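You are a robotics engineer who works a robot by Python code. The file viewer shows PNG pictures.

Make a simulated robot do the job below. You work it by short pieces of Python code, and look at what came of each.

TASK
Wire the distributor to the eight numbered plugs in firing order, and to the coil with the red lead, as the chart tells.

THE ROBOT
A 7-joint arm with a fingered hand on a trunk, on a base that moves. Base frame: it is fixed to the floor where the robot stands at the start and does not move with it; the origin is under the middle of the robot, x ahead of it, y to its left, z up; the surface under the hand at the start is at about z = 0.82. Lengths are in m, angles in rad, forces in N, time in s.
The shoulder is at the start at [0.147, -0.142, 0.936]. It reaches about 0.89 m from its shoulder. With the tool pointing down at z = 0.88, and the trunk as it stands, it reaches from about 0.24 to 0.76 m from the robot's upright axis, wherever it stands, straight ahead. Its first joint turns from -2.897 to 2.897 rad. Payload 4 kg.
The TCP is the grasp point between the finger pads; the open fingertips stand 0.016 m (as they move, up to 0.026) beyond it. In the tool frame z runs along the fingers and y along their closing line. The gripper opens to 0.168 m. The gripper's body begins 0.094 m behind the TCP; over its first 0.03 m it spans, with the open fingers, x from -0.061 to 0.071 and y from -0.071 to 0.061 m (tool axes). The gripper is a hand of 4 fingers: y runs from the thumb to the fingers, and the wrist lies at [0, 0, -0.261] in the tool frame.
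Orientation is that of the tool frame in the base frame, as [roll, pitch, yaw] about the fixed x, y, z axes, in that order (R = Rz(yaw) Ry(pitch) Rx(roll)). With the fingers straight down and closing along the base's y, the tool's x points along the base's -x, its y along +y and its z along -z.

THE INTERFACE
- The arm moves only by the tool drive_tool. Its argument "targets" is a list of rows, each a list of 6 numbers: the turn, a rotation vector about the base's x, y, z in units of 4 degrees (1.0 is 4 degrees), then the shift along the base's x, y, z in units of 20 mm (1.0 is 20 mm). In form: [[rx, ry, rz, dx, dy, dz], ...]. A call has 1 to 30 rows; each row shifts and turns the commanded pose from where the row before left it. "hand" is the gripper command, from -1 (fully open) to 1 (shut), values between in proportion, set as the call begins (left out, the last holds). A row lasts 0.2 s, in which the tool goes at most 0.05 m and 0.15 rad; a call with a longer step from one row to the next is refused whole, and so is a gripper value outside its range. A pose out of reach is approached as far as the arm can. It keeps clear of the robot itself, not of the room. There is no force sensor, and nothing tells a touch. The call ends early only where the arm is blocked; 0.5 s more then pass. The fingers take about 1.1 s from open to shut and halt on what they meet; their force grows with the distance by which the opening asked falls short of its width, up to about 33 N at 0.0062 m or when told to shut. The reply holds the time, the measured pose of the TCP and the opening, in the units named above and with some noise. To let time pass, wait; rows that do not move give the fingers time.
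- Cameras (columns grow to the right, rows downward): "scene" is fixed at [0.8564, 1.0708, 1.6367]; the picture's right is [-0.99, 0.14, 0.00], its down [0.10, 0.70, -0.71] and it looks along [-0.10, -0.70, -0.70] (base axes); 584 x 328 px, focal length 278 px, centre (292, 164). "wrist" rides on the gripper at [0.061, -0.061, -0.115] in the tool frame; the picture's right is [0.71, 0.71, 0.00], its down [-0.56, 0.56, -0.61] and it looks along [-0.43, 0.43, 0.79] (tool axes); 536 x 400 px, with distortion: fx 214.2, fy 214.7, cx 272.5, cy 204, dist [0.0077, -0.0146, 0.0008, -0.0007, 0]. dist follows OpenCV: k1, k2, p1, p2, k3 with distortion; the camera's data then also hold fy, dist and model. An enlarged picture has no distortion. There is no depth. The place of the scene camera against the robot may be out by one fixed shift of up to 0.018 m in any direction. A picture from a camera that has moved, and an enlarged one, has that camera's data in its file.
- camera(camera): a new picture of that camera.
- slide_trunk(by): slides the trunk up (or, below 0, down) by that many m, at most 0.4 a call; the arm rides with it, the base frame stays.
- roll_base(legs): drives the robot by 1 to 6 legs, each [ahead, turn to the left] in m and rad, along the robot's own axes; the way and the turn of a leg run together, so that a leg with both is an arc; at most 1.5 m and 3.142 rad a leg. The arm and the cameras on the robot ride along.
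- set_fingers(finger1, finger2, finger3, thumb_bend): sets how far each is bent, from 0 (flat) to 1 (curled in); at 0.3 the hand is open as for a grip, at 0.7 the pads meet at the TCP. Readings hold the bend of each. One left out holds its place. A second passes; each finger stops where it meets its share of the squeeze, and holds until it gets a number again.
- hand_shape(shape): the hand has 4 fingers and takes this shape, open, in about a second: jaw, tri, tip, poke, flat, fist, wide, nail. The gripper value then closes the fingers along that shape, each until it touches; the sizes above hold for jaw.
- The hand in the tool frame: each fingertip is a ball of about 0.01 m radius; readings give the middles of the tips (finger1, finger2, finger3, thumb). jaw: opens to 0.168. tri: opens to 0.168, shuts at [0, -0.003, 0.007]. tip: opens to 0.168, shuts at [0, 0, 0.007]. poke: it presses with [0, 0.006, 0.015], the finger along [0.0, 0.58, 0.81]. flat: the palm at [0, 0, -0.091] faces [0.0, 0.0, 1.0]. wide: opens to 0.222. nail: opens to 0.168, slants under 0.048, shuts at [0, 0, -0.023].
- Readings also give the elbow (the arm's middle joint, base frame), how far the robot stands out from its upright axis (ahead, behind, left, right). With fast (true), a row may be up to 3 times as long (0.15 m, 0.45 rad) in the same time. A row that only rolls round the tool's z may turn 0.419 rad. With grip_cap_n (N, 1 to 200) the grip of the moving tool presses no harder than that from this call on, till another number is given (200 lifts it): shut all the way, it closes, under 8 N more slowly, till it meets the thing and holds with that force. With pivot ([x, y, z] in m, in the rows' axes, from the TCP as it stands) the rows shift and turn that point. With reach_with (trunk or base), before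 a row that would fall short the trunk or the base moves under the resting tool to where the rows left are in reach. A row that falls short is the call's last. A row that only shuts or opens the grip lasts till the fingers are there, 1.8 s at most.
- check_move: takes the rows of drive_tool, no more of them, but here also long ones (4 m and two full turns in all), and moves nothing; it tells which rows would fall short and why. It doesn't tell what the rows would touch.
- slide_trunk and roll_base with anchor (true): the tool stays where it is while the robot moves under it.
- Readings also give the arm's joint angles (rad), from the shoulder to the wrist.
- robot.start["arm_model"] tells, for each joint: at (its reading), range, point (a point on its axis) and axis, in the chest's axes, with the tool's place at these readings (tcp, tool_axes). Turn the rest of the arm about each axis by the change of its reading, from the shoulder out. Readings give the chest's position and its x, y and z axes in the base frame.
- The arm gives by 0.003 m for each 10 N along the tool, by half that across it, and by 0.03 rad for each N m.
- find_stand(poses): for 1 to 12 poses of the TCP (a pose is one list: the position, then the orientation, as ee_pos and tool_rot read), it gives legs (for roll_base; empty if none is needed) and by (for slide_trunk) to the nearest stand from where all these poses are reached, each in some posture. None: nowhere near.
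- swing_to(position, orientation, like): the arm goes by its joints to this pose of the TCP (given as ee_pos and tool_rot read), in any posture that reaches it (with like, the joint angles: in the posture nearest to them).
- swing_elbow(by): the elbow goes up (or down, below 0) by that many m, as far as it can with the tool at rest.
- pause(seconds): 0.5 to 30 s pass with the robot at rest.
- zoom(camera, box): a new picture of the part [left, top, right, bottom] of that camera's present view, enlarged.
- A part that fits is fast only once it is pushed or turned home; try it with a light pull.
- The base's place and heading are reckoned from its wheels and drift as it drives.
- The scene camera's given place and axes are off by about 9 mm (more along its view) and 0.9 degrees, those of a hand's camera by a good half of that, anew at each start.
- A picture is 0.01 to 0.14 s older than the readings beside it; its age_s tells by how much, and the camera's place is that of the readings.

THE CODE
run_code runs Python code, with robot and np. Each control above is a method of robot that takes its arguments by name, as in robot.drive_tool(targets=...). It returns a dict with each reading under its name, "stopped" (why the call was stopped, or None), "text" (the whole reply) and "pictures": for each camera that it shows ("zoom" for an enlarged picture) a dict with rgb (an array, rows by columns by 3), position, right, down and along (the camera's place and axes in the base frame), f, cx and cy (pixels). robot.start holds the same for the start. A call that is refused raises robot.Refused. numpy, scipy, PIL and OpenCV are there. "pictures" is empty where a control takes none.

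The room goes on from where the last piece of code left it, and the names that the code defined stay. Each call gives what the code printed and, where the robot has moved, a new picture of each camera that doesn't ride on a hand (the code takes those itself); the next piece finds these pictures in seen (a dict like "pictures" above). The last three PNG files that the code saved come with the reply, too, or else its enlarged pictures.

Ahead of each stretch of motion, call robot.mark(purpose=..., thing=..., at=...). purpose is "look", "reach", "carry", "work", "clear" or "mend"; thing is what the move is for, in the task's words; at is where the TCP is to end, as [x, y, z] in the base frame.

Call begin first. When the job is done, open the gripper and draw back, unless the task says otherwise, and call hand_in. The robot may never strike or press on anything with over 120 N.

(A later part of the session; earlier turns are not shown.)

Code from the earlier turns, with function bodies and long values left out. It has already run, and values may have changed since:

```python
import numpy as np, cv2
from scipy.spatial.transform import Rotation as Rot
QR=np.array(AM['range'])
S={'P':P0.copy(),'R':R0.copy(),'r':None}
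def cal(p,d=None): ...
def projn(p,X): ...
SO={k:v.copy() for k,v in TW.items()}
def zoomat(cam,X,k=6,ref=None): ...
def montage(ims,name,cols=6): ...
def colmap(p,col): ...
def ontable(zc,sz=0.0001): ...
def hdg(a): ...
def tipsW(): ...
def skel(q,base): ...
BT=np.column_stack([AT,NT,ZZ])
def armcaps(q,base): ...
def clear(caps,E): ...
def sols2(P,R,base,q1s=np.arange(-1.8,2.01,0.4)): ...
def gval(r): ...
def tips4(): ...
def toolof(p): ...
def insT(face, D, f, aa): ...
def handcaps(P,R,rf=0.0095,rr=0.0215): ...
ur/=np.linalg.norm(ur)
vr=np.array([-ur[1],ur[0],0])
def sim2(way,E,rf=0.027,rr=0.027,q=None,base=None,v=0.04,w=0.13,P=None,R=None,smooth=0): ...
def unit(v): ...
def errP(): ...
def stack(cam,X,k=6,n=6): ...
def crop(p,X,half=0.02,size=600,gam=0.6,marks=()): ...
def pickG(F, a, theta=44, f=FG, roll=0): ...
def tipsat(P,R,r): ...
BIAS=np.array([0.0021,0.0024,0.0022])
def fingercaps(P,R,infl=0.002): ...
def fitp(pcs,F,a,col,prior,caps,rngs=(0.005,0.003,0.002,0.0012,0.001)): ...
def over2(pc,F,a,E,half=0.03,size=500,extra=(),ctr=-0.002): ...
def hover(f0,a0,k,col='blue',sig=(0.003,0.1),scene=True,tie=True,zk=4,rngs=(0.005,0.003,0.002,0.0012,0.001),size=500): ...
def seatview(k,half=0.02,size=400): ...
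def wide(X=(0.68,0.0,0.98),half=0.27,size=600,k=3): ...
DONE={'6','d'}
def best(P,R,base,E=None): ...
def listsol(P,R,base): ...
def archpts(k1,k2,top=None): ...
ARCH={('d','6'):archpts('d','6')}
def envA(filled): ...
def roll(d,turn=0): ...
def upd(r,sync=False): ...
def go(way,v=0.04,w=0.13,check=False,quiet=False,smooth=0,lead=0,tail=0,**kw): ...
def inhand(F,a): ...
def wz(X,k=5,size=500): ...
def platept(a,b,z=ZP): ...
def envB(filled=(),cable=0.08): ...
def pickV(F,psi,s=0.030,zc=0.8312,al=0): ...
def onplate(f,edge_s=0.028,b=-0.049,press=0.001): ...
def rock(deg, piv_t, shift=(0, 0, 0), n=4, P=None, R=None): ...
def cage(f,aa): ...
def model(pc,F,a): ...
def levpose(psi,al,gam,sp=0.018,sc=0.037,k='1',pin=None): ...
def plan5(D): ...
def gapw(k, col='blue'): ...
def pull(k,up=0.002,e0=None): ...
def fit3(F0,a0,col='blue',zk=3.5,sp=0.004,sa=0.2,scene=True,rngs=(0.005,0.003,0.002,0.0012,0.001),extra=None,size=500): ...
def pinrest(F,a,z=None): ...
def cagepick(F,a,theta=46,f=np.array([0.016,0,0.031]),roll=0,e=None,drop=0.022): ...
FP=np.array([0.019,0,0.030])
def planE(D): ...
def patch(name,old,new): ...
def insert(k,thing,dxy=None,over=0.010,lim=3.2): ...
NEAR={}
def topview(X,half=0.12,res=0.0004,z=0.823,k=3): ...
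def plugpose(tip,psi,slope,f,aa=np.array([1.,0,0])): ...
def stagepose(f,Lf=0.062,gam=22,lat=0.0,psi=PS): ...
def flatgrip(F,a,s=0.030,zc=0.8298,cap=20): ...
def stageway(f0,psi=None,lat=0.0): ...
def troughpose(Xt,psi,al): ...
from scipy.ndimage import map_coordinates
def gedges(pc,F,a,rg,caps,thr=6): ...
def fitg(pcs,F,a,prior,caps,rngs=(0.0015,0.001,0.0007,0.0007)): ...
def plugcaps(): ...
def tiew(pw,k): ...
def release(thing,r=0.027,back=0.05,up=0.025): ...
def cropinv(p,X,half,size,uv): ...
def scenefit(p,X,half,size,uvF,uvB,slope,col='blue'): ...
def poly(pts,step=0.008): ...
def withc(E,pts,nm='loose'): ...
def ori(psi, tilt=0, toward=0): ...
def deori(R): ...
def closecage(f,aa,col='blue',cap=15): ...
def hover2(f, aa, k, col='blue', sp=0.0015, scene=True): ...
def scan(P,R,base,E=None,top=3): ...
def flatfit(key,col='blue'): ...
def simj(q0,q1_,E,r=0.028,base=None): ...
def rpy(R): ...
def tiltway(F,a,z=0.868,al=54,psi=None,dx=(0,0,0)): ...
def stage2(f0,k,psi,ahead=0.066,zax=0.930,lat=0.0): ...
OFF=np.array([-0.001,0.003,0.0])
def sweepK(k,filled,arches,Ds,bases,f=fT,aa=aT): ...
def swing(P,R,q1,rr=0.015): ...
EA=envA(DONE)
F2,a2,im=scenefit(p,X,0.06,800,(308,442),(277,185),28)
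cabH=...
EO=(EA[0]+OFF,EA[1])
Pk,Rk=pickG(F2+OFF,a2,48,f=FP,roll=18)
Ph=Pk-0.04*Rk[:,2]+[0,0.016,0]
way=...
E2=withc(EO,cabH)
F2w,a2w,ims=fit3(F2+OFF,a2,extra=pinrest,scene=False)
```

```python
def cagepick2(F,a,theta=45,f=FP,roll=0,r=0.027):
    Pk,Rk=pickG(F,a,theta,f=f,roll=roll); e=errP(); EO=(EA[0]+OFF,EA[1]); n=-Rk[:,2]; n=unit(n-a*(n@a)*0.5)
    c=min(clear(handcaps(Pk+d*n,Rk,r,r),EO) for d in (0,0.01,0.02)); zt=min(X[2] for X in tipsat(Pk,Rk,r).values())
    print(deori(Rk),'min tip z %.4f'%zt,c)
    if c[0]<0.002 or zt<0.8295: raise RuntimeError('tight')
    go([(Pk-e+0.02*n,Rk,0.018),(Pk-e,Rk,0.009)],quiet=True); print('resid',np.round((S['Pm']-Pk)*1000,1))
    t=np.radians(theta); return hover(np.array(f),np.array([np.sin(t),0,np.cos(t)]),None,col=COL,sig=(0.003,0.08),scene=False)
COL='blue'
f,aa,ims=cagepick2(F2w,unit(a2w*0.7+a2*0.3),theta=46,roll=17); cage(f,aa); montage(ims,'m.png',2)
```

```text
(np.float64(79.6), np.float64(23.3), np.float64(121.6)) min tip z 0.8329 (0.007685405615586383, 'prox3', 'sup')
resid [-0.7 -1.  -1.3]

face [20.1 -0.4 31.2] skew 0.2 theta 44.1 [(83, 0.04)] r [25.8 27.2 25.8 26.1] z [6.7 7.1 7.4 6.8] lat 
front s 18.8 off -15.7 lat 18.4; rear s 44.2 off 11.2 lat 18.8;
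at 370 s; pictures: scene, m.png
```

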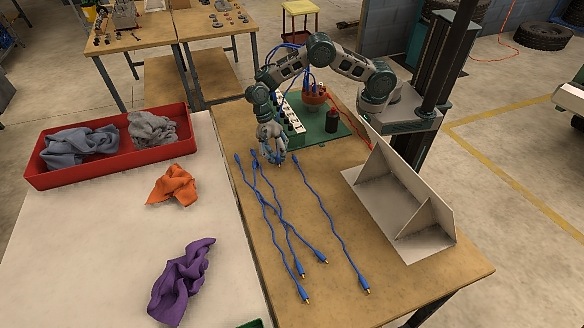

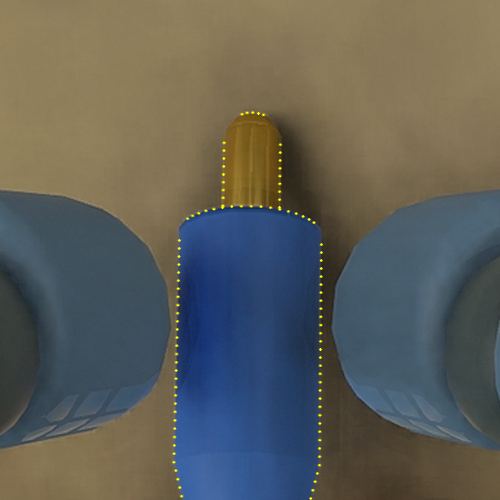

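```python
f,aa,ims=closecage(f,aa); montage(ims,'m.png',2)
def crept(f,aa,d=5):
    Q=Rot.from_rotvec([0,-np.radians(d),0]).as_matrix(); c=np.array([0,0,0.0065]); return c+Q@(f-c),Q@aa
fc,ac=crept(f,aa,4)
Pi,Ri=insT(SO['3']+OFF+[0,0,0.0245],278,fc,ac); print(Pi,deori(Ri),listsol(Pi,Ri,S['base']))
way=[(S['P']+[0.008,0.01,0.045],S['R'],0.02),(np.array([0.785,0.22,0.98]),ori(86,2,200),0.035),(np.array([0.755,0.13,1.035]),ori(94,24,275),0.035),(Pi+[0,0.015,0.025],Ri,0.03),(Pi,Ri,0.013)]
EO=(EA[0]+OFF,EA[1])
for i in range(1,6): sim2(way[:i],EO,rf=0.015,rr=0.015)
go(way,check=True,smooth=1)
```

```text
face [19.2  1.  30.2] skew -0.4 theta 45.5 [(48, 0.05)] r [15.2 17.9 15.3 13.8] z [5.  5.7 5.6 6.4] lat 
front s 23.6 off -11.1 lat 10.4; rear s 39.2 off 4.2 lat 11.7; 
[0.7452 0.0439 0.9891] (np.float64(97.3), np.float64(41.5), np.float64(278.0)) -1.6:0.21 -1.4:0.34 -1.2:0.39 -1.0:0.41 -0.8:0.41 -0.6:0.40 -0.4:0.37 -0.2:0.33 -0.0:0.26 0.2:0.14
rows 2 unreached 0 margin 0.62 skel 0.22 arm (0.077, 'link1', 'coil') hand (0.0154, 'prox3', 'plate', array([0.798, 0.23 , 0.856])) q [-0.76  0.8   0.89  1.23 -0.85  1.12  1.68]
rows 5 unreached 0 margin 0.63 skel 0.211 arm (0.078, 'link1', 'coil') hand (0.0156, 'prox3', 'plate', array([0.799, 0.23 , 0.858])) q [-1.2   1.05  0.64  1.23  0.03  1.31  0.98]
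rows 8 unreached 0 margin 0.33 skel 0.211 arm (0.077, 'link1', 'coil') hand (0.0156, 'prox3', 'plate', array([0.799, 0.23 , 0.858])) q [-0.97  0.55  0.46  1.45  1.14  1.13  0.07]
rows 11 unreached 0 margin 0.31 skel 0.2 arm (0.077, 'link1', 'coil') hand (0.0156, 'prox3', 'plate', array([0.799, 0.23 , 0.858])) q [-1.05  0.64  0.49  1.69  1.16  0.8   0.13]
rows 12 unreached 0 margin 0.31 skel 0.194 arm (0.078, 'link1', 'coil') hand (0.0156, 'prox3', 'plate', array([0.799, 0.23 , 0.858])) q [-1.06  0.7   0.5   1.75  1.06  0.74  0.21]
15 every row is in reach
fingertips at the last pose, as now bent (base frame): [[0.755, 0.05, 0.979], [0.76, 0.032, 0.993], [0.736, 0.03, 0.992], [0.735, 0.046, 0.978]]
at 372 s; pictures: scene, m.png
```

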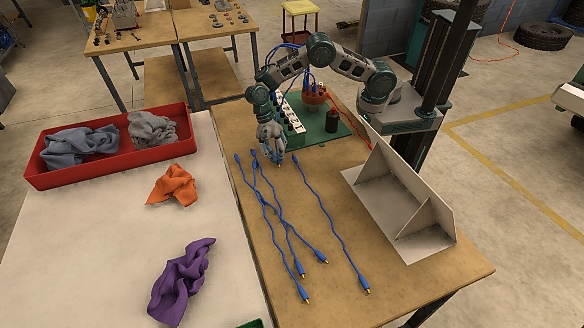

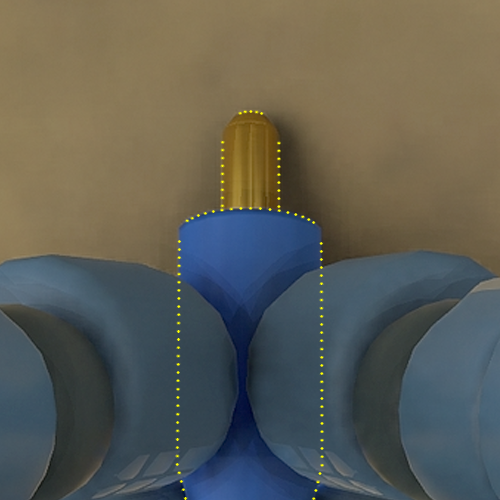

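```python
Pi,Ri=insT(SO['3']+OFF+[0,0,0.0245],288,fc,ac)
way=[(S['P']+[0.008,0.01,0.045],S['R'],0.02),(np.array([0.785,0.22,0.98]),ori(88,2,200),0.035),(np.array([0.75,0.13,1.035]),ori(100,24,285),0.035),(Pi+[-0.003,0.015,0.025],Ri,0.03),(Pi,Ri,0.013)]
robot.mark(purpose='carry',thing='blue lead plug to numbered plug 3',at=list(map(float,Pi)))
go(way,smooth=1,w=0.12)
f,aa,ims=hover(fc,ac,'3'); cage(f,aa)
montage(ims+[wide((0.68,0.0,1.05),half=0.22,k=3,size=500)],'m.png',3)
```

```text
t 376.1 pos [0.745  0.0422 0.9903] err mm [ 1.1 -1.2  1.2] deg [ 0.04 -0.19  0.18] q [-1.27  0.99  0.48  1.79  0.92  0.6   0.12] base [ 0.2097 -0.0001  0.0025  1.105 ] bend [0.68, 0.66, 0.68, 0.67]
wrist hole off [-0.7  2.7] sc 57; scene hole off [ 0.3 -0.2] sc 40; 
face [17.4  2.  29.5] skew -0.0 theta 40.9 [(44, 0.08), (0, 9)] r [15.2 16.6 14.5 13.2] z [5.  5.5 6.9 5.5] lat 
tip-hole [-0.1  5.2 11. ] lean [ 0.6 -0.2]
front s 23.3 off -10.1 lat 10.3; rear s 36.2 off 6.2 lat 11.0;
at 376 s; pictures: scene, m.png
```

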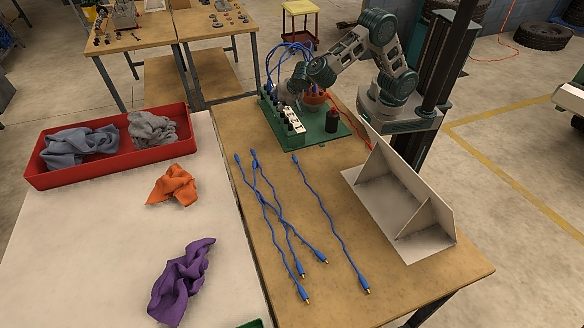

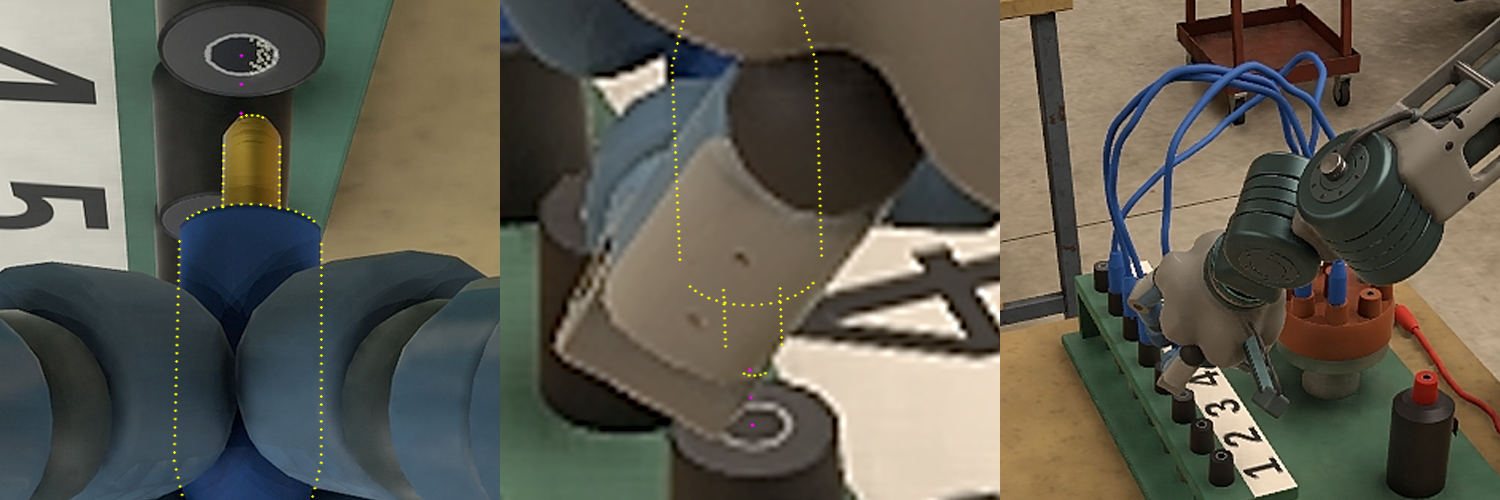

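```python
def hover3(f,aa,k,grad=False,scene=True,sp=0.002,sa=0.1):
    B=S['Rm']@BT; pw=stack('wrist',S['Pm']+B@(f+0.008*aa),k=4,n=2); Pp,Rp=toolof(pw); B=Rp@BT
    pc,dw=tiew(pw,k); Pp=Pp-dw; F0=Pp+B@f; a0=B@aa; pri=lambda F,a:np.r_[(F-F0)/sp,(a-a0)/sa]
    if grad: F,a,info=fitg([pc],F0,a0,pri,fingercaps(Pp,Rp,0.0005),rngs=(0.0015,0.001,0.0007,0.0007))
    else: F,a,info,_=fitp([pc],F0,a0,COL,pri,fingercaps(Pp,Rp))
    los=unit(F-pc['position']); T=np.array(S['r']['fingertips'])@BT
    def pen(F):
        f_=B.T@(F-Pp); a_=B.T@a; d=f_-T; s=d@a_; dist=np.linalg.norm(d-s[:,None]*a_,axis=1); rad=np.interp(s,[0,0.028,0.043,0.044],[0.0085,0.0085,0.00475,0.0033]); p_=rad+0.0095-dist
        return p_[T[:,0]>0].mean()-p_[T[:,0]<0].mean()
    ls=np.linspace(-0.005,0.005,51); dl=ls[np.argmin([abs(pen(F+l*los)) for l in ls])]; F=F+dl*los
    S['F'],S['a'],S['Pp'],S['los']=F,a,Pp,los; f=B.T@(F-Pp); aa=B.T@a
    print('dl %.1f'%(dl*1000),'face',np.round(f*1000,1),'theta %.1f skew %.1f'%(np.degrees(np.arctan2(aa[0],aa[2])),np.degrees(np.arcsin(aa[1]))),info,tips4()[:48]); cage(f,aa)
    print('tip-hole',np.round((F+0.0155*a-SO[k])*1000,1),'lean',np.round(np.degrees(a[:2]),1),'los',los)
    ims=[over2(pc,F,a,None,half=0.028,size=500,extra=[SO[k]],ctr=0.008)]
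    if scene: ims.append(over2(cal(stack('scene',F,n=3)),F,a,None,half=0.028,size=500,extra=[SO[k]],ctr=0.008))
    return f,aa,ims
f,aa,ims=hover3(fc,ac,'3'); montage(ims,'m.png',2)
```

```text
wrist hole off [-0.7  2.7  0. ] 61
dl 1.6 face [18.4  2.1 30.5] theta 41.9 skew 0.2 [(46, 0.05)] r [15.2 16.6 14.5 13.2] z [5.  5.5 6.9 5.5] lat 
front s 24.5 off -10.5 lat 10.3; rear s 37.7 off 5.6 lat 11.0; 
tip-hole [0.6 2.8 9.7] lean [0.6 0.8] los [ 0.2523 -0.8827 -0.3964]
at 376 s; pictures: m.png
```

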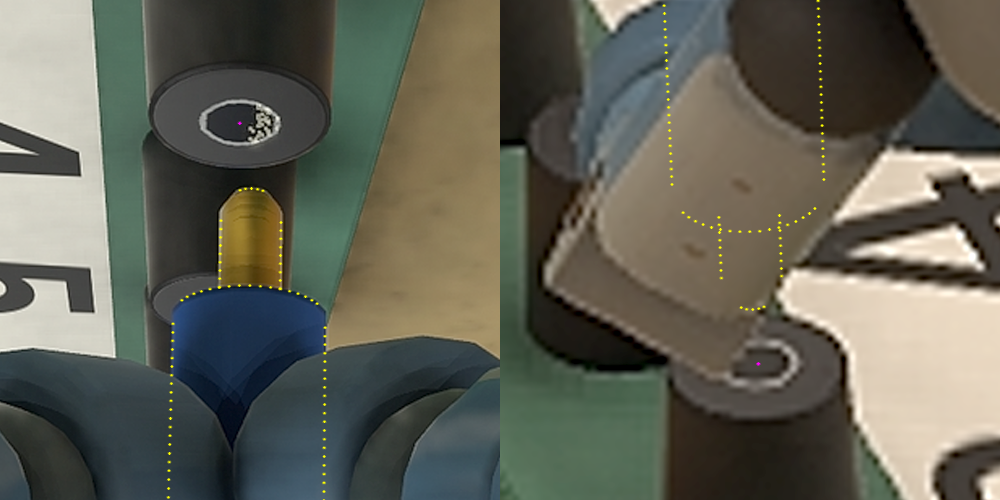

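```python
BIAS[:]=errP()
insert('3','blue lead plug onto numbered plug 3')
```

```text
entered, extra give mm -0.8 r [15.2 16.6 14.5 13.2] z [5.  5.5 6.9 5.5] lat 
pressed, give mm 8.3 xy [1.2 0.4] r [14.4 18.4 14.5 12.2] z [4.6 6.1 6.9 3.7] lat
at 379 s; pictures: scene, m.png
```

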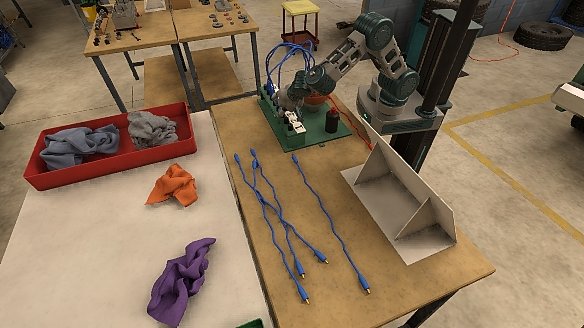

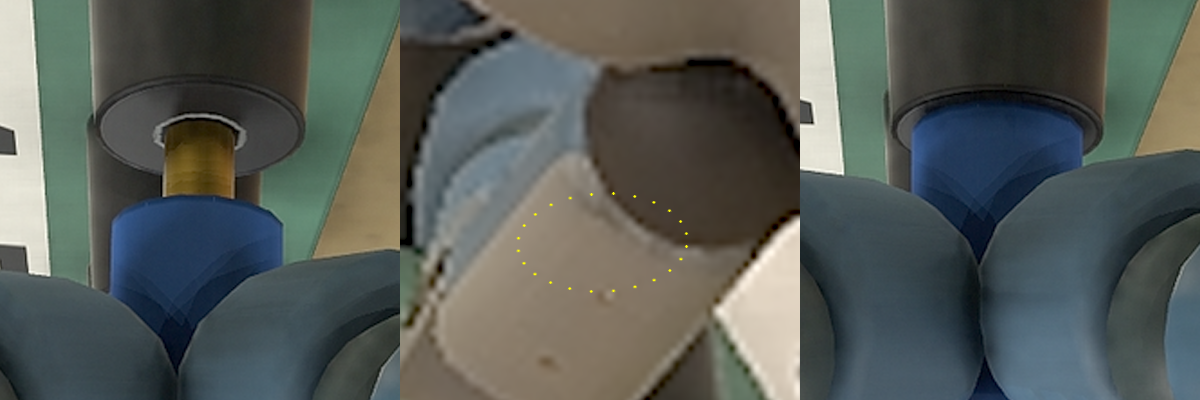

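```python
pull('3'); i1=gapw('3'); montage([i1],'m.png')
DONE.add('3'); ARCH[('c','3')]=archpts('c','3',0.18); EA=envA(DONE); EO=(EA[0]+OFF,EA[1])
def scanb(P,R,base,E=None):
    E=E or EA; o=[]
    for q in sols2(P,R,base,np.arange(-1.8,2.01,0.4)):
        m=np.min(np.minimum(q-QR[:,0],QR[:,1]-q)[:6]); c=clear(armcaps(q,base),E); o.append('%.1f:m%.2f sk%.0f c%.0f'%(q[0],m,skel(q,base).min()*1000,c[0]*1000))
    return ' | '.join(o)
for Xt,psi in (((0.615,0.05,0.865),280),((0.612,0.04,0.865),272),((0.76,0.215,0.853),281),((0.80,0.2,0.853),283),((0.845,0.06,0.853),288)):
    Pt,Rt=troughpose(np.array(Xt),psi,56); print(Xt,psi,clear(handcaps(Pt,Rt,0.018,0.03),EA))
    for bx in (0.08,0.21): print('   ',bx,scanb(Pt,Rt,(bx,0,0,1.104)))
```

```text
pull, err z mm 0.5 r [15.1 17.2 14.5 11.5] z [5.3 5.9 6.9 5.9] lat 
(0.615, 0.05, 0.865) 280 (0.005354295963782198, 'prox2', 'coil')
    0.08 -1.4:m0.30 sk12 c-28 | -1.0:m0.37 sk17 c-25 | -0.6:m0.40 sk23 c-21 | -0.2:m0.37 sk29 c-23 | 0.2:m0.17 sk30 c-24
    0.21 -1.8:m0.39 sk16 c-24 | -1.4:m0.38 sk19 c-22 | -1.0:m0.16 sk25 c-17 | -0.6:m0.12 sk36 c-17 | -0.2:m0.25 sk49 c-12 | 0.2:m0.52 sk57 c-6 | 0.6:m0.23 sk50 c-13
(0.612, 0.04, 0.865) 272 (0.005810731963073874, 'lobe', 'plate')
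    0.08 -1.4:m0.18 sk23 c-16 | -1.0:m0.30 sk30 c-10 | -0.6:m0.35 sk38 c-2 | -0.2:m0.31 sk45 c2 | 0.2:m0.05 sk49 c3
    0.21 -1.8:m0.33 sk29 c-11 | -1.4:m0.44 sk40 c-0 | -1.0:m0.25 sk48 c3 | -0.6:m0.18 sk54 c8 | -0.2:m0.29 sk64 c9 | 0.2:m0.55 sk69 c10 | 0.6:m0.17 sk60 c2
(0.76, 0.215, 0.853) 281 (0.009334163587969829, 'tip1', 'sup')
    0.08 
    0.21 
(0.8, 0.2, 0.853) 283 (0.018710671372624624, 'dist1', 'plate')
    0.08 
    0.21 
(0.845, 0.06, 0.853) 288 (0.016155821745137525, 'lobe', 'plate')
    0.08 
    0.21 -1.4:m0.18 sk72 c22 | -1.0:m0.32 sk124 c74 | -0.6:m0.32 sk155 c61 | -0.2:m0.24 sk161 c45
at 380 s; pictures: scene, m.png
```

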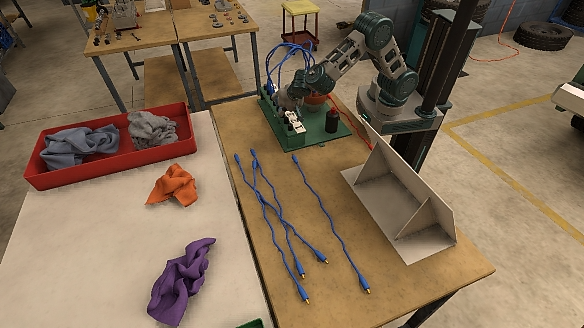

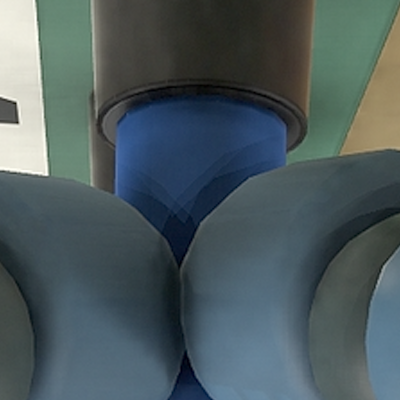

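```python
release('blue lead plug on numbered plug 3',r=0.027)
montage([seatview('3'),seatview('c'),flatfit('C'),wide((0.68,0.0,1.05),half=0.22,k=3,size=400)],'m.png',4)
FC,aC=NEAR['C']; Pk,Rk=pickV(FC+OFF,hdg(aC),s=0.03,zc=0.8288)
print(clear(handcaps(Pk,Rk,0.029,0.029),EO),scanb(Pk,Rk,S['base']),deori(S['R']))
way=[(np.array([0.725,0.16,1.03]),ori(135,22,290),0.035),(np.array([0.72,0.23,1.0]),ori(195,5,290),0.035),(np.array([0.722,0.25,0.95]),ori(245),0.035),(Pk+[0,0.002,0.06],Rk,0.03),(Pk+[0,0,0.04],Rk,0.02)]
sim2(way,EO,rf=0.029,rr=0.029,smooth=1); go(way,check=True,smooth=1,w=0.145)
```

```text
t 383.0 pos [0.7291 0.0901 1.0046] err mm [0.1 1.1 0.4] deg [ 0.21 -0.17  0.13] q [-1.3   0.88  0.48  1.75  1.04  0.69  0.12] base [ 0.2088 -0.0005  0.0026  1.106 ] bend [0.62, 0.62, 0.62, 0.61]
C [0.7296 0.2189 0.8277] heading 281.4 [(112, 0.18)]
(0.01939799391715337, 'cam', 't1') -1.8:m0.73 sk139 c99 | -1.4:m0.97 sk165 c120 | -1.0:m0.68 sk185 c113 | -0.6:m0.55 sk198 c64 | -0.2:m0.60 sk205 c47 | 0.2:m0.81 sk207 c53 | 0.6:m0.93 sk206 c62 | 1.0:m0.54 sk200 c72 (np.float64(107.6), np.float64(42.1), np.float64(287.1))
rows 25 unreached 0 margin 0.43 skel 0.171 arm (0.104, 'link1', 'coil') hand (0.0276, 'prox1', 'plate', array([0.723, 0.251, 0.875])) q [-0.95  0.63  0.49  1.91 -0.    0.75 -2.24]
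24 every row is in reach
fingertips at the last pose, as now bent (base frame): [[0.708, 0.229, 0.868], [0.701, 0.265, 0.868], [0.737, 0.273, 0.868], [0.745, 0.236, 0.869]]
at 383 s; pictures: scene, m.png
```

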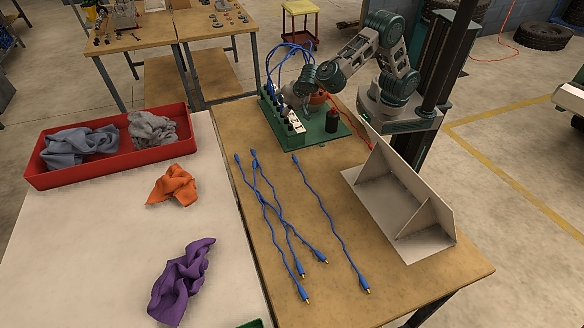

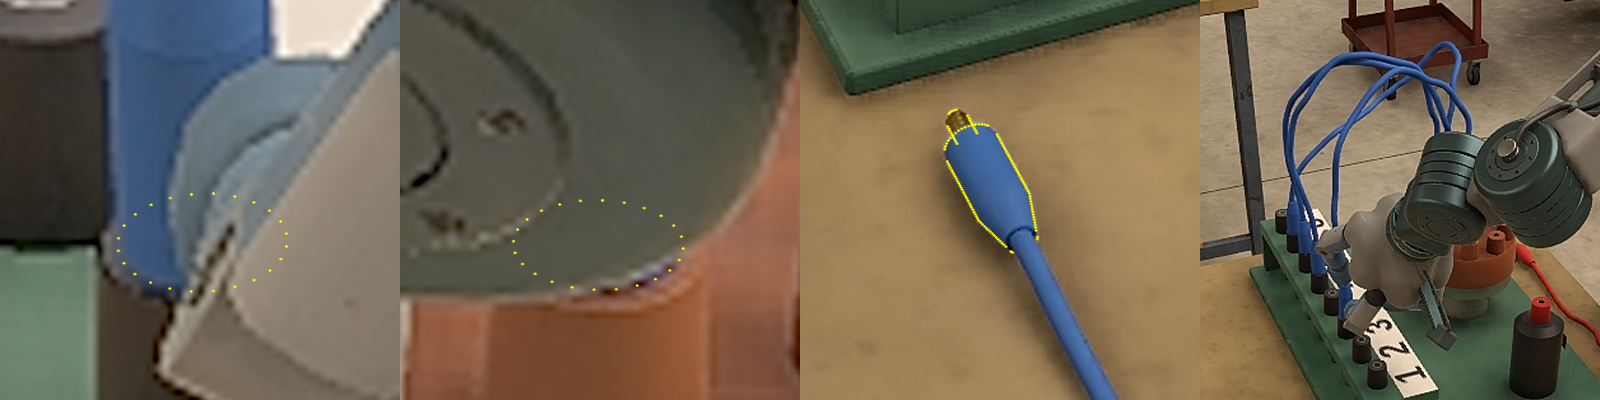

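```python
robot.mark(purpose='reach',thing='next blue lead, for tower b and plug 4',at=list(map(float,Pk)))
go(way,smooth=1,w=0.145,hand=gval(0.029))
FCw,aCw,ims=fit3(FC+OFF,aC,extra=ontable(0.8277,0.0005),scene=False)
montage(ims+[seatview('3'),seatview('c')],'m.png',3)
def stage3(f0,a_,b_,psi,al,zax):
    # rear tips' middle at plate coordinates (a_,b_); plug axis there at zax
    Rs=pickV(np.zeros(3),psi,al=al)[1]; Xr=platept(a_,b_,zax)+OFF; pt=np.array([-0.013,0,f0[2]])
    return Xr-Rs@(BT@pt),Rs
f0=np.array([0.030,0,0.0102])
for al in (0,10,18):
    Ps,Rs=stage3(f0,0.020,-0.045,280,al,0.921); print(al,Ps,clear(handcaps(Ps,Rs,0.0165,0.021),EO),clear(handcaps(Ps-[0,0,0.008],Rs,0.027,0.027),EO),[round(X[2],4) for X in tipsat(Ps,Rs,0.027).values()])
```

```text
t 388.2 pos [0.7228 0.2506 0.8752] err mm [ 0.1 -0.7 -0.1] deg [-0.   -0.11  0.15] q [-0.93  0.62  0.48  1.92  0.    0.74 -2.24] base [0.2082 0.0008 0.0025 1.1055] bend [0.61, 0.61, 0.61, 0.61]
F [0.7286 0.2202 0.8274] heading 281.6 slope -0.0 cone z 0.8274 [(117, 0.02)]
0 [0.689  0.0929 0.9312] (0.003983042112002743, 'tipt', 't2') (-0.003136594068022294, 'dist3', 't1') [np.float64(0.9247), np.float64(0.9247), np.float64(0.9247), np.float64(0.9247)]
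10 [0.6887 0.0948 0.9333] (0.0060373343509766, 'tipt', 't2') (-0.004681424143466445, 'dist3', 't1') [np.float64(0.9302), np.float64(0.9236), np.float64(0.9236), np.float64(0.9302)]
18 [0.6883 0.0966 0.9347] (0.004685434912434255, 'dist3', 't1') (-0.006664631042879735, 'dist3', 't1') [np.float64(0.9344), np.float64(0.9226), np.float64(0.9226), np.float64(0.9344)]
at 388 s; pictures: scene, m.png
```

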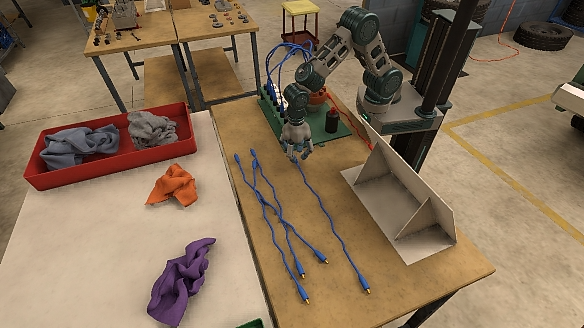

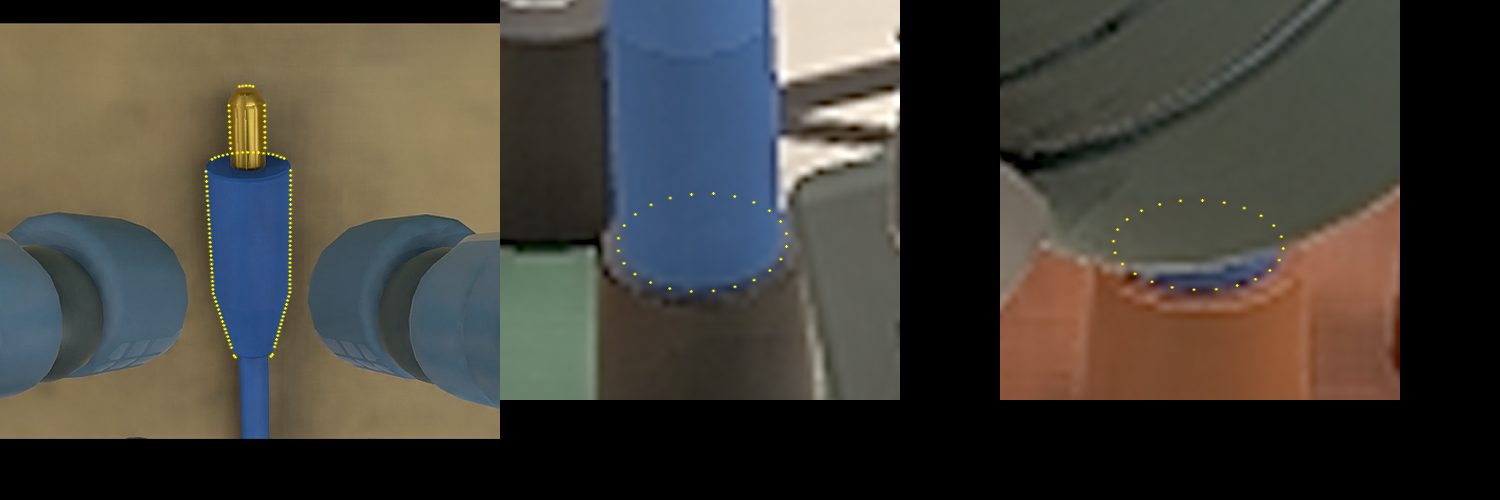

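```python
for a_,b_,psi,al in ((0.025,-0.058,268,10),(0.028,-0.060,266,15),(0.028,-0.062,264,25)):
    Ps,Rs=stage3(f0,a_,b_,psi,al,0.921+0.0003*(al-10)); dz=min(X[2] for X in tipsat(Ps,Rs,0.027).values())-0.9152
    print(a_,b_,psi,al,Ps,'dz %.4f'%dz,clear(handcaps(Ps,Rs,0.0165,0.021),EO))
    Eno=(EO[0][[n!='plate' for n in EO[1]]],[n for n in EO[1] if n!='plate']); print('   ',clear(handcaps(Ps-[0,0,dz],Rs,0.027,0.027),Eno),scanb(Ps,Rs,S['base']))
```

```text
0.025 -0.058 268 10 [0.6747 0.087  0.9333] dz 0.0084 (0.009269819241166443, 'tip3', 'plate')
    (0.004437701780465226, 'dist3', 't1') -1.8:m0.54 sk228 c74 | -1.4:m0.74 sk241 c73 | -1.0:m0.44 sk231 c73 | -0.6:m0.25 sk247 c64 | -0.2:m0.21 sk257 c47 | 0.2:m0.34 sk257 c54 | 0.6:m0.59 sk257 c62 | 1.0:m0.60 sk257 c72 | 1.4:m0.23 sk257 c72
0.028 -0.06 266 15 [0.673  0.0848 0.9357] dz 0.0093 (0.010554355194683396, 'tip3', 'plate')
    (0.004659746708718266, 'dist3', 't1') -1.8:m0.61 sk208 c93 | -1.4:m0.74 sk223 c92 | -1.0:m0.45 sk231 c91 | -0.6:m0.27 sk240 c64 | -0.2:m0.25 sk246 c47 | 0.2:m0.39 sk246 c54 | 0.6:m0.66 sk246 c62 | 1.0:m0.54 sk246 c90
0.028 -0.062 264 25 [0.671  0.0869 0.9402] dz 0.0111 (0.013037968091281351, 'tip3', 'plate')
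    (0.0006583766702553361, 'dist3', 't1') -1.8:m0.58 sk166 c111 | -1.4:m0.77 sk186 c124 | -1.0:m0.49 sk195 c114 | -0.6:m0.34 sk202 c64 | -0.2:m0.35 sk209 c47 | 0.2:m0.54 sk213 c54 | 0.6:m0.79 sk206 c62
at 388 s; pictures: none, as the robot has not moved
```

```python
f0=flatgrip(FCw,aCw,zc=0.8288); print(f0)
Ps,Rs=stage3(f0,0.028,-0.060,266,15,0.9225); e=errP()*[1,1,0]; P0=S['P']
wS=[(P0+[0,0,0.025],S['R'],0.014),(P0+[-0.008,-0.02,0.095],pickV(np.zeros(3),277,al=7)[1],0.035),(np.array([0.69,0.15,0.968]),pickV(np.zeros(3),270,al=15)[1],0.035),(Ps-e+[0,0.004,0.02],Rs,0.03),(Ps-e,Rs,0.011)]
sim2(wS,EO,rf=0.0165,rr=0.021,smooth=1)
robot.mark(purpose='carry',thing="blue lead, propped on the stand's edge for the pressing grip",at=list(map(float,Ps)))
go(wS,smooth=1,w=0.14); print(tips4(),np.round((S['Pm']-Ps)*1000,1))
pW=zoomat('wrist',S['Pm'],k=1.8); montage([pW['rgb'],wide(platept(0,-0.04),half=0.1,k=5,size=500)],'m.png',2)
```

```text
resid [-0.1 -0.5  2.1] r [28.7 28.5 28.1 27.9] z [6.6 6.  7.1 6.1] lat [ 0.   0.2 -0.1 -0.2] zW [0.8307 0.8314 0.8304 0.8313]
r [22.7 17.3 15.7 20.9] z [4.6 5.3 5.8 5. ] lat [-0.5 -0.6  0.6 -0.3] zW [0.8317 0.8311 0.8307 0.8314]
[0.0314 0.     0.0102]
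rows 6 unreached 0 margin 0.38 skel 0.192 arm (0.087, 'j6', 'archc') hand (0.0104, 'tip3', 'plate', array([0.672, 0.084, 0.936])) q [-0.88  0.72  0.16  2.19  0.38  0.82 -2.39]
t 393.8 pos [0.6706 0.0841 0.9363] err mm [-1.1  0.2  0.6] deg [-0.03 -0.17  0.1 ] q [-0.92  0.78  0.16  2.17  0.38  0.82 -2.42] base [0.2095 0.0003 0.0026 1.1039] bend [0.65, 0.67, 0.68, 0.64]
r [20.7 17.3 13.9 19.5] z [4.6 5.3 4.7 4.7] lat [-0.7 -0.6 -0.1  0.3] zW [0.9357 0.9279 0.9293 0.9354] [-2.4 -0.7  0.6]
at 394 s; pictures: scene, m.png
```

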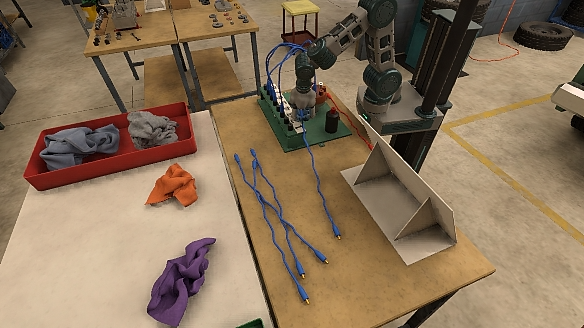

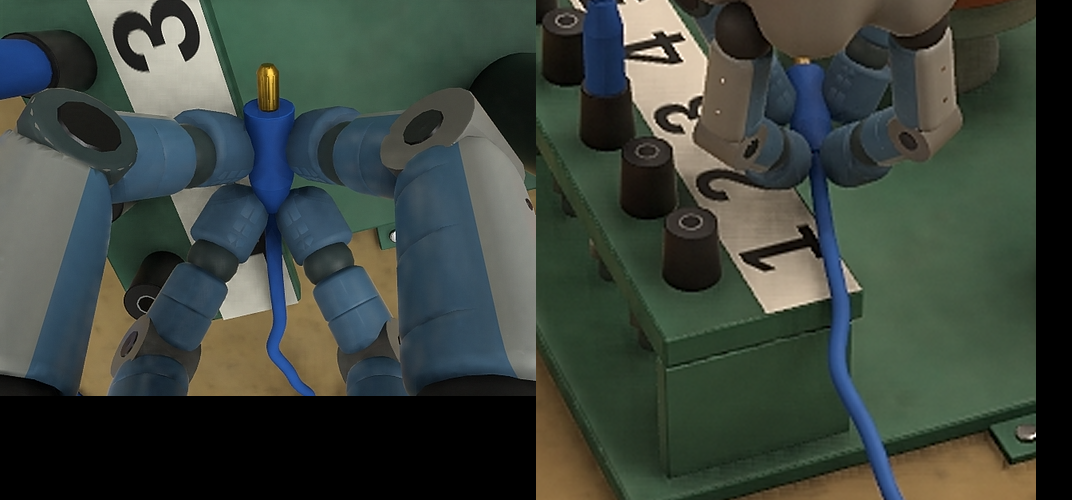

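```python
robot.mark(purpose='work',thing='blue lead plug, settling it into the pressing grip',at=list(map(float,S['Pm']-[0,0,0.009])))
go([(S['P']+[0.0015,0,-0.0088],S['R'],0.003)],hand=gval(0.027),lead=1,quiet=True); print(tips4())
t=np.radians(92)
f,aa,ims=hover(np.array([0.03,0,0.000]),unit([np.sin(t),0,np.cos(t)]),None,sig=(0.008,0.3),scene=False,rngs=(0.007,0.005,0.003,0.002,0.001)); cage(f,aa); print(S['F'],S['a'],hdg(S['a']))
montage(ims+[zoomat('wrist',S['Pm'],k=1.8)['rgb'],wide(platept(0,-0.04),half=0.1,k=5,size=500)],'m.png',3)
```

```text
r [26.  26.3 25.7 25.8] z [7.4 7.3 7.8 7.2] lat [-0.1 -0.4  0.1  0.2] zW [0.9266 0.917  0.9168 0.9269]

face [27.2  4.8  4.4] skew -3.6 theta 106.2 [(33, 0.18)] r [26.  26.3 25.7 25.8] z [7.4 7.3 7.8 7.2] lat 
front s 8.9 off 0.4 lat 18.2; rear s 44.4 off -9.7 lat 18.2; 
[0.6673 0.0568 0.9311] [ 0.0022 -0.8557  0.5175] 270.1441576761933
at 397 s; pictures: scene, m.png
```

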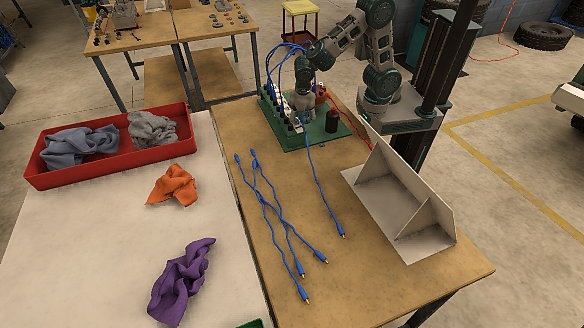

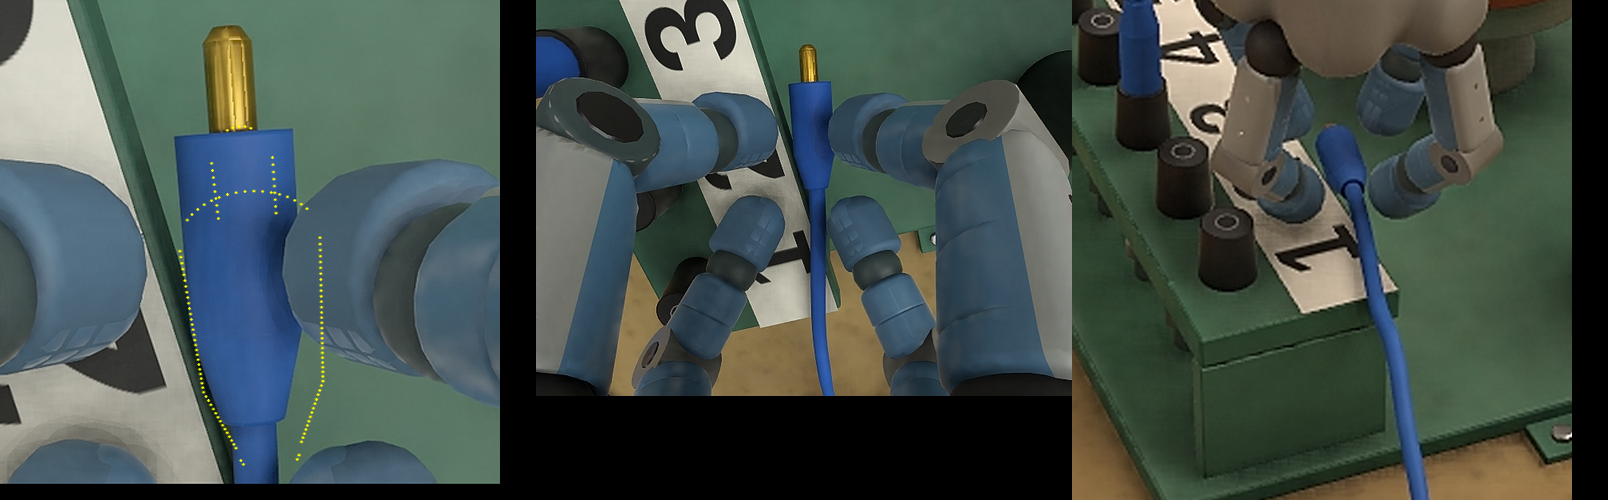

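```python
t=np.radians(68); B=S['Rm']@BT; F0=S['Pm']+B@np.array([0.033,0.003,0.024]); a0=B@unit([np.sin(t),-0.04,np.cos(t)])
Fh,ah,ims=fit3(F0,a0,scene=False,sp=0.01,sa=0.3,zk=3,rngs=(0.008,0.005,0.003,0.002,0.001)); f,aa=inhand(Fh,ah); print(f,aa); cage(f,aa)
ims.append(over2(cal(stack('scene',Fh,n=2)),Fh-OFF,ah,None,half=0.05,size=500,ctr=-0.018,extra=[x-OFF for x in tipsW()])); montage(ims,'m.png',2)
c=Fh-0.043*ah-OFF-SO['1']; print('cone end a,b',c@ur,c@vr,(Fh-0.043*ah)[2])
```

```text
F [0.6697 0.0475 0.8993] heading 270.0 slope 5.7 cone z 0.9033 [(94, 0.12)]
[0.0283 0.0012 0.0384] [ 0.9329 -0.0677  0.3536]
front s 20.1 off -25.5 lat 18.2; rear s 54.5 off -12.2 lat 18.2; 
cone end a,b 0.03150505996462083 -0.06489161705354281 0.9035493436609763
at 397 s; pictures: m.png
```

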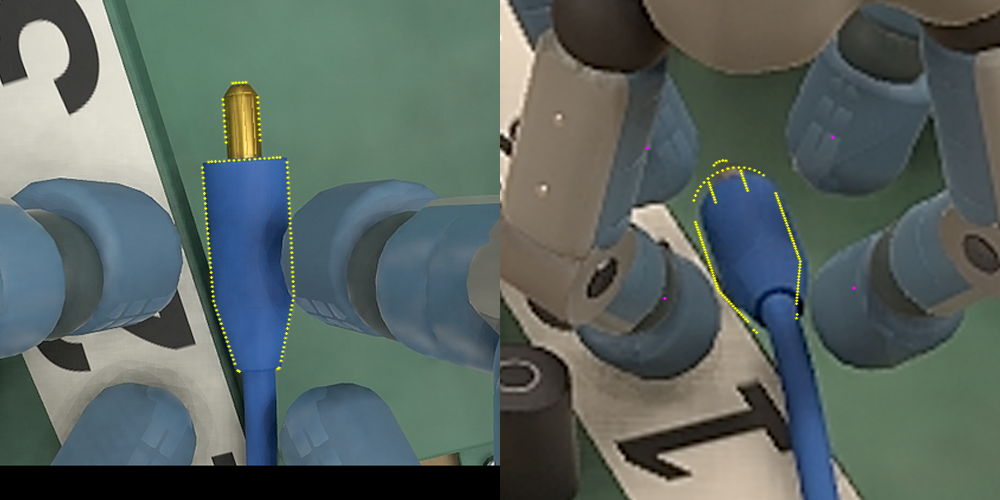

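```python
Fh2=Fh+[-0.0012,0,0.001]
Enp=(EO[0][[n!='plate' for n in EO[1]]],[n for n in EO[1] if n!='plate'])
pl=np.array([platept(a_,b_)+OFF for a_ in np.arange(-0.035,0.2,0.002) for b_ in np.r_[np.arange(-0.0613,-0.03,0.002),np.arange(-0.03,0.024,0.005)]]); EP=withc(Enp,pl,'plate')
def tipclear(P,R,r,E): return min(np.linalg.norm(E[0]-X,axis=1).min() for X in tipsat(P,R,r).values())-0.0105
for rl in (-25,-35,25,35,42):
    Pk,Rk=pickG(Fh2,ah,90,f=np.array([0.029,0,0.0095]),roll=rl)
    print(rl,deori(Rk),'tips open %.1f shut %.1f'%(tipclear(Pk,Rk,0.026,EP)*1000,tipclear(Pk,Rk,0.019,EP)*1000),clear(handcaps(Pk,Rk,0.026,0.026),EP))
    if deori(Rk)[2]<90 or deori(Rk)[2]>270:
        for bx in (0.21,0.1): print('    ',bx,scanb(Pk,Rk,(bx,0,0,1.104)))
```

```text
-25 (np.float64(271.2), np.float64(25.6), np.float64(167.9)) tips open -6.4 shut -7.9 (-0.01761190293421753, 'lobe', 'P3')
-35 (np.float64(271.8), np.float64(35.4), np.float64(171.9)) tips open -3.4 shut -5.7 (-0.01360415250060687, 'body', 'P3')
25 (np.float64(268.7), np.float64(25.6), np.float64(12.0)) tips open -2.7 shut -4.3 (-0.003002570677890934, 'tipt', 'plate')
     0.21 -1.8:m0.17 sk271 c51 | -1.4:m0.23 sk252 c53 | 1.0:m0.21 sk271 c46 | 1.4:m0.20 sk271 c45
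     0.1 -1.8:m0.27 sk271 c49 | -1.4:m0.61 sk271 c50 | -1.0:m0.40 sk271 c51 | -0.6:m0.16 sk271 c50 | -0.2:m0.04 sk271 c47 | 0.2:m0.10 sk271 c46 | 0.6:m0.30 sk271 c45 | 1.0:m0.59 sk271 c45 | 1.4:m0.39 sk271 c45 | 1.8:m0.07 sk271 c46
35 (np.float64(268.2), np.float64(35.4), np.float64(8.1)) tips open -0.2 shut -2.4 (-0.0002189369077327183, 'tipt', 'plate')
     0.21 -1.8:m0.11 sk263 c78 | -1.4:m0.07 sk252 c81 | 1.0:m0.09 sk263 c72 | 1.4:m0.07 sk263 c71
     0.1 -1.8:m0.24 sk263 c76 | -1.4:m0.51 sk263 c77 | -1.0:m0.21 sk263 c78 | 0.6:m0.15 sk263 c70 | 1.0:m0.43 sk263 c70 | 1.4:m0.31 sk264 c70 | 1.8:m0.01 sk263 c71
42 (np.float64(267.8), np.float64(42.3), np.float64(6.3)) tips open 1.3 shut -1.1 (0.0015048664885860038, 'tipt', 'plate')
     0.21 -1.8:m0.06 sk258 c98 | 1.0:m0.04 sk258 c91
     0.1 -1.8:m0.22 sk258 c95 | -1.4:m0.39 sk258 c96 | -1.0:m0.11 sk258 c97 | 0.6:m0.07 sk258 c89 | 1.0:m0.35 sk258 c89 | 1.4:m0.25 sk258 c89
at 397 s; pictures: none, as the robot has not moved
```

```python
pw=stack('wrist',platept(-0.005,-0.055,0.908)+OFF,k=3,n=2); ps=stack('scene',platept(-0.005,-0.055,0.908),n=3); pcw=cal(pw); pcs=cal(ps)
Mw=colmap(pw,'blue'); Ms=colmap(ps,'blue')
def trace(a_,br=(-0.08,-0.035),zr=(0.895,0.925)):
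    bs=np.arange(br[0],br[1],0.0003); zs=np.arange(zr[0],zr[1],0.0003); G=np.array([[platept(a_,b_,z) for b_ in bs] for z in zs]); sh=G.shape[:2]; G=G.reshape(-1,3)
    u=projn(pcw,G+OFF); v=projn(pcs,G); m=(map_coordinates(Mw,[u[:,1],u[:,0]],order=1)>0)&(map_coordinates(Ms,[v[:,1],v[:,0]],order=1)>0)
    mw=(map_coordinates(Mw,[u[:,1],u[:,0]],order=1)>0).reshape(sh); i=np.argmin(abs(zs-0.908)); bw=bs[mw[i]]
    ms=(map_coordinates(Ms,[v[:,1],v[:,0]],order=1)>0).reshape(sh); b2=bs[ms[i]]
    return (round(bw.mean(),4) if len(bw) else None,len(bw),round(b2.mean(),4) if len(b2) else None,len(b2))
for a_ in (0.02,0.01,0.0,-0.01,-0.02,-0.03,-0.04): print(a_,trace(a_))
mk=[platept(a_,-0.0613) for a_ in np.arange(-0.035,0.06,0.005)]+[platept(-0.035,b_) for b_ in np.arange(-0.06,0.02,0.005)]
montage([crop(pw,platept(-0.005,-0.055,0.908)+OFF,half=0.05,size=600,gam=0.8,marks=[m+OFF for m in mk]),crop(ps,platept(-0.005,-0.055,0.908),half=0.05,size=600,gam=0.8,marks=mk)],'m.png',2)
```

```text
0.02 (np.float64(-0.0622), 24, np.float64(-0.0628), 20)
0.01 (np.float64(-0.0598), 24, np.float64(-0.0604), 22)
0.0 (np.float64(-0.0568), 26, np.float64(-0.0578), 21)
-0.01 (np.float64(-0.0541), 24, np.float64(-0.0548), 25)
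-0.02 (np.float64(-0.0514), 24, np.float64(-0.0523), 22)
-0.03 (np.float64(-0.0485), 23, np.float64(-0.0494), 21)
-0.04 (np.float64(-0.0461), 23, np.float64(-0.0466), 24)
at 397 s; pictures: m.png
```

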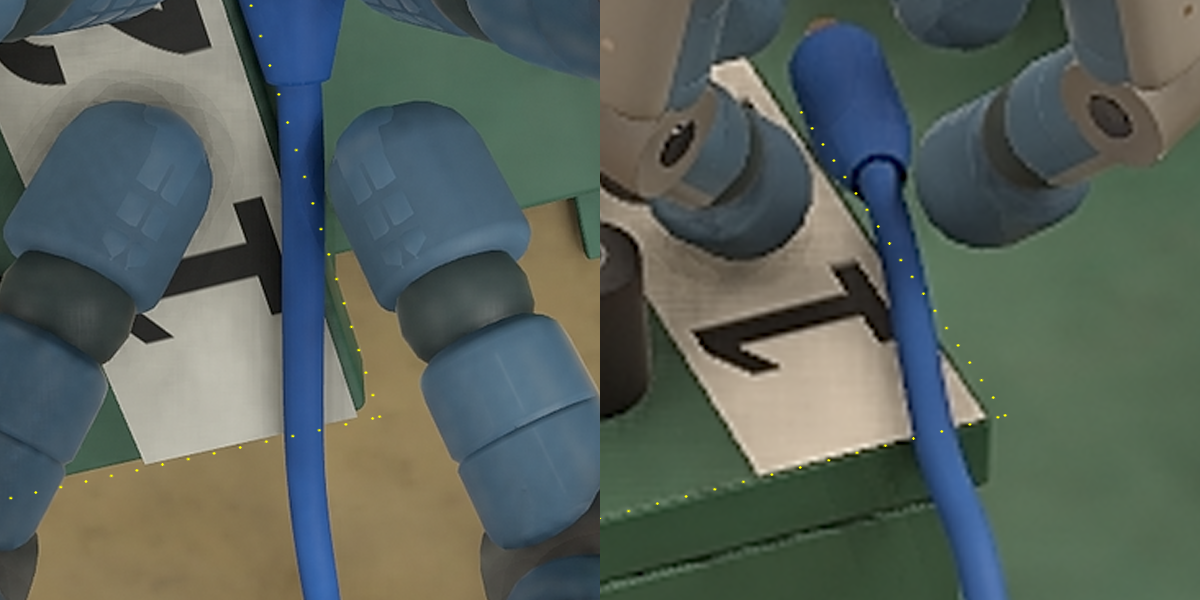

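```python
from scipy.optimize import minimize
def beam(Lb,mp,sup,Ltot=0.56,N=46):
    # planar lead; s from the near plug's face; sup=[(s,zmin)] point supports (height over the lying cable's axis); returns s,z,slope(pin-up)
    sN=np.r_[0,np.linspace(0.043,Ltot-0.043,N),Ltot]; dl=np.diff(sN); n=len(dl)
    m=np.zeros(n+1); m[1:-1]+=np.r_[dl[1:-1]/2,0]+np.r_[0,dl[1:-1]/2]; m[0]+=mp*0.6; m[1]+=mp*0.4; m[-1]+=mp*0.6; m[-2]+=mp*0.4
    h=dl[1]; K=Lb**3/h
    def E(x):
        z=x[0]-np.r_[0,np.cumsum(dl*np.sin(x[1:]))]; d=np.diff(x[1:]); kk=np.full(n-1,K); kk[0]=kk[-1]=2*K
        lo=np.zeros(n+1); lo[0]=lo[-1]=0.005; v=np.minimum(z-lo,0); e=0.5*(kk*d*d).sum()+m@z+0.5*300*(v*v).sum(); gz=m+300*v
        for s,zz in sup:
            i=np.searchsorted(sN,s)-1; t=(s-sN[i])/dl[i]; w=min(z[i]*(1-t)+z[i+1]*t-zz,0); e+=0.5*1000*w*w; gz=gz.copy(); gz[i]+=1000*w*(1-t); gz[i+1]+=1000*w*t
        g=np.zeros(n+1); g[0]=gz.sum(); c=np.cumsum(gz[::-1])[::-1][1:]; g[1:]=-c*dl*np.cos(x[1:]); g[2:]+=kk*d; g[1:-1]-=kk*d
        return e*100,g*100
    r=minimize(E,np.r_[0.1,np.full(n,0.15)],jac=True,method='L-BFGS-B',options=dict(maxiter=6000,maxfun=8000,ftol=1e-15,gtol=1e-9)); x=r.x
    return sN,x[0]-np.r_[0,np.cumsum(dl*np.sin(x[1:]))],np.degrees(x[1:])
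cases=[([(0.038,0.038)],12),([(0.038,0.049)],14.5),([(0.042,0.127)],31),([(0.075,0.11)],18),([(0.113,0.0846),(0.062,0.0846)],-6)]
for Lb in (0.08,0.10,0.12,0.14):
    for mp in (0.08,0.14,0.22):
        print(Lb,mp,[round(beam(Lb,mp,c)[2][0],1) for c,_ in cases])
```

```text
0.08 0.08 [np.float64(23.4), np.float64(29.4), np.float64(8.5), np.float64(8.5), np.float64(-18.2)]
0.08 0.14 [np.float64(18.4), np.float64(24.1), np.float64(8.4), np.float64(8.5), np.float64(-26.2)]
0.08 0.22 [np.float64(10.9), np.float64(16.3), np.float64(8.4), np.float64(8.5), np.float64(-35.2)]
0.1 0.08 [np.float64(21.2), np.float64(26.3), np.float64(8.5), np.float64(8.5), np.float64(-10.8)]
0.1 0.14 [np.float64(18.2), np.float64(23.2), np.float64(8.5), np.float64(8.5), np.float64(-15.5)]
0.1 0.22 [np.float64(13.9), np.float64(18.7), np.float64(8.5), np.float64(8.5), np.float64(-21.4)]
0.12 0.08 [np.float64(19.2), np.float64(23.7), np.float64(8.6), np.float64(8.5), np.float64(4.3)]
0.12 0.14 [np.float64(17.3), np.float64(21.7), np.float64(8.5), np.float64(8.5), np.float64(-9.9)]
0.12 0.22 [np.float64(14.5), np.float64(18.7), np.float64(8.5), np.float64(8.5), np.float64(-13.7)]
0.14 0.08 [np.float64(17.6), np.float64(21.6), np.float64(8.7), np.float64(8.6), np.float64(12.1)]
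0.14 0.14 [np.float64(16.2), np.float64(20.1), np.float64(8.6), np.float64(8.5), np.float64(-3.4)]
0.14 0.22 [np.float64(14.3), np.float64(18.1), np.float64(8.6), np.float64(8.5), np.float64(-9.2)]
at 397 s; pictures: none, as the robot has not moved
```

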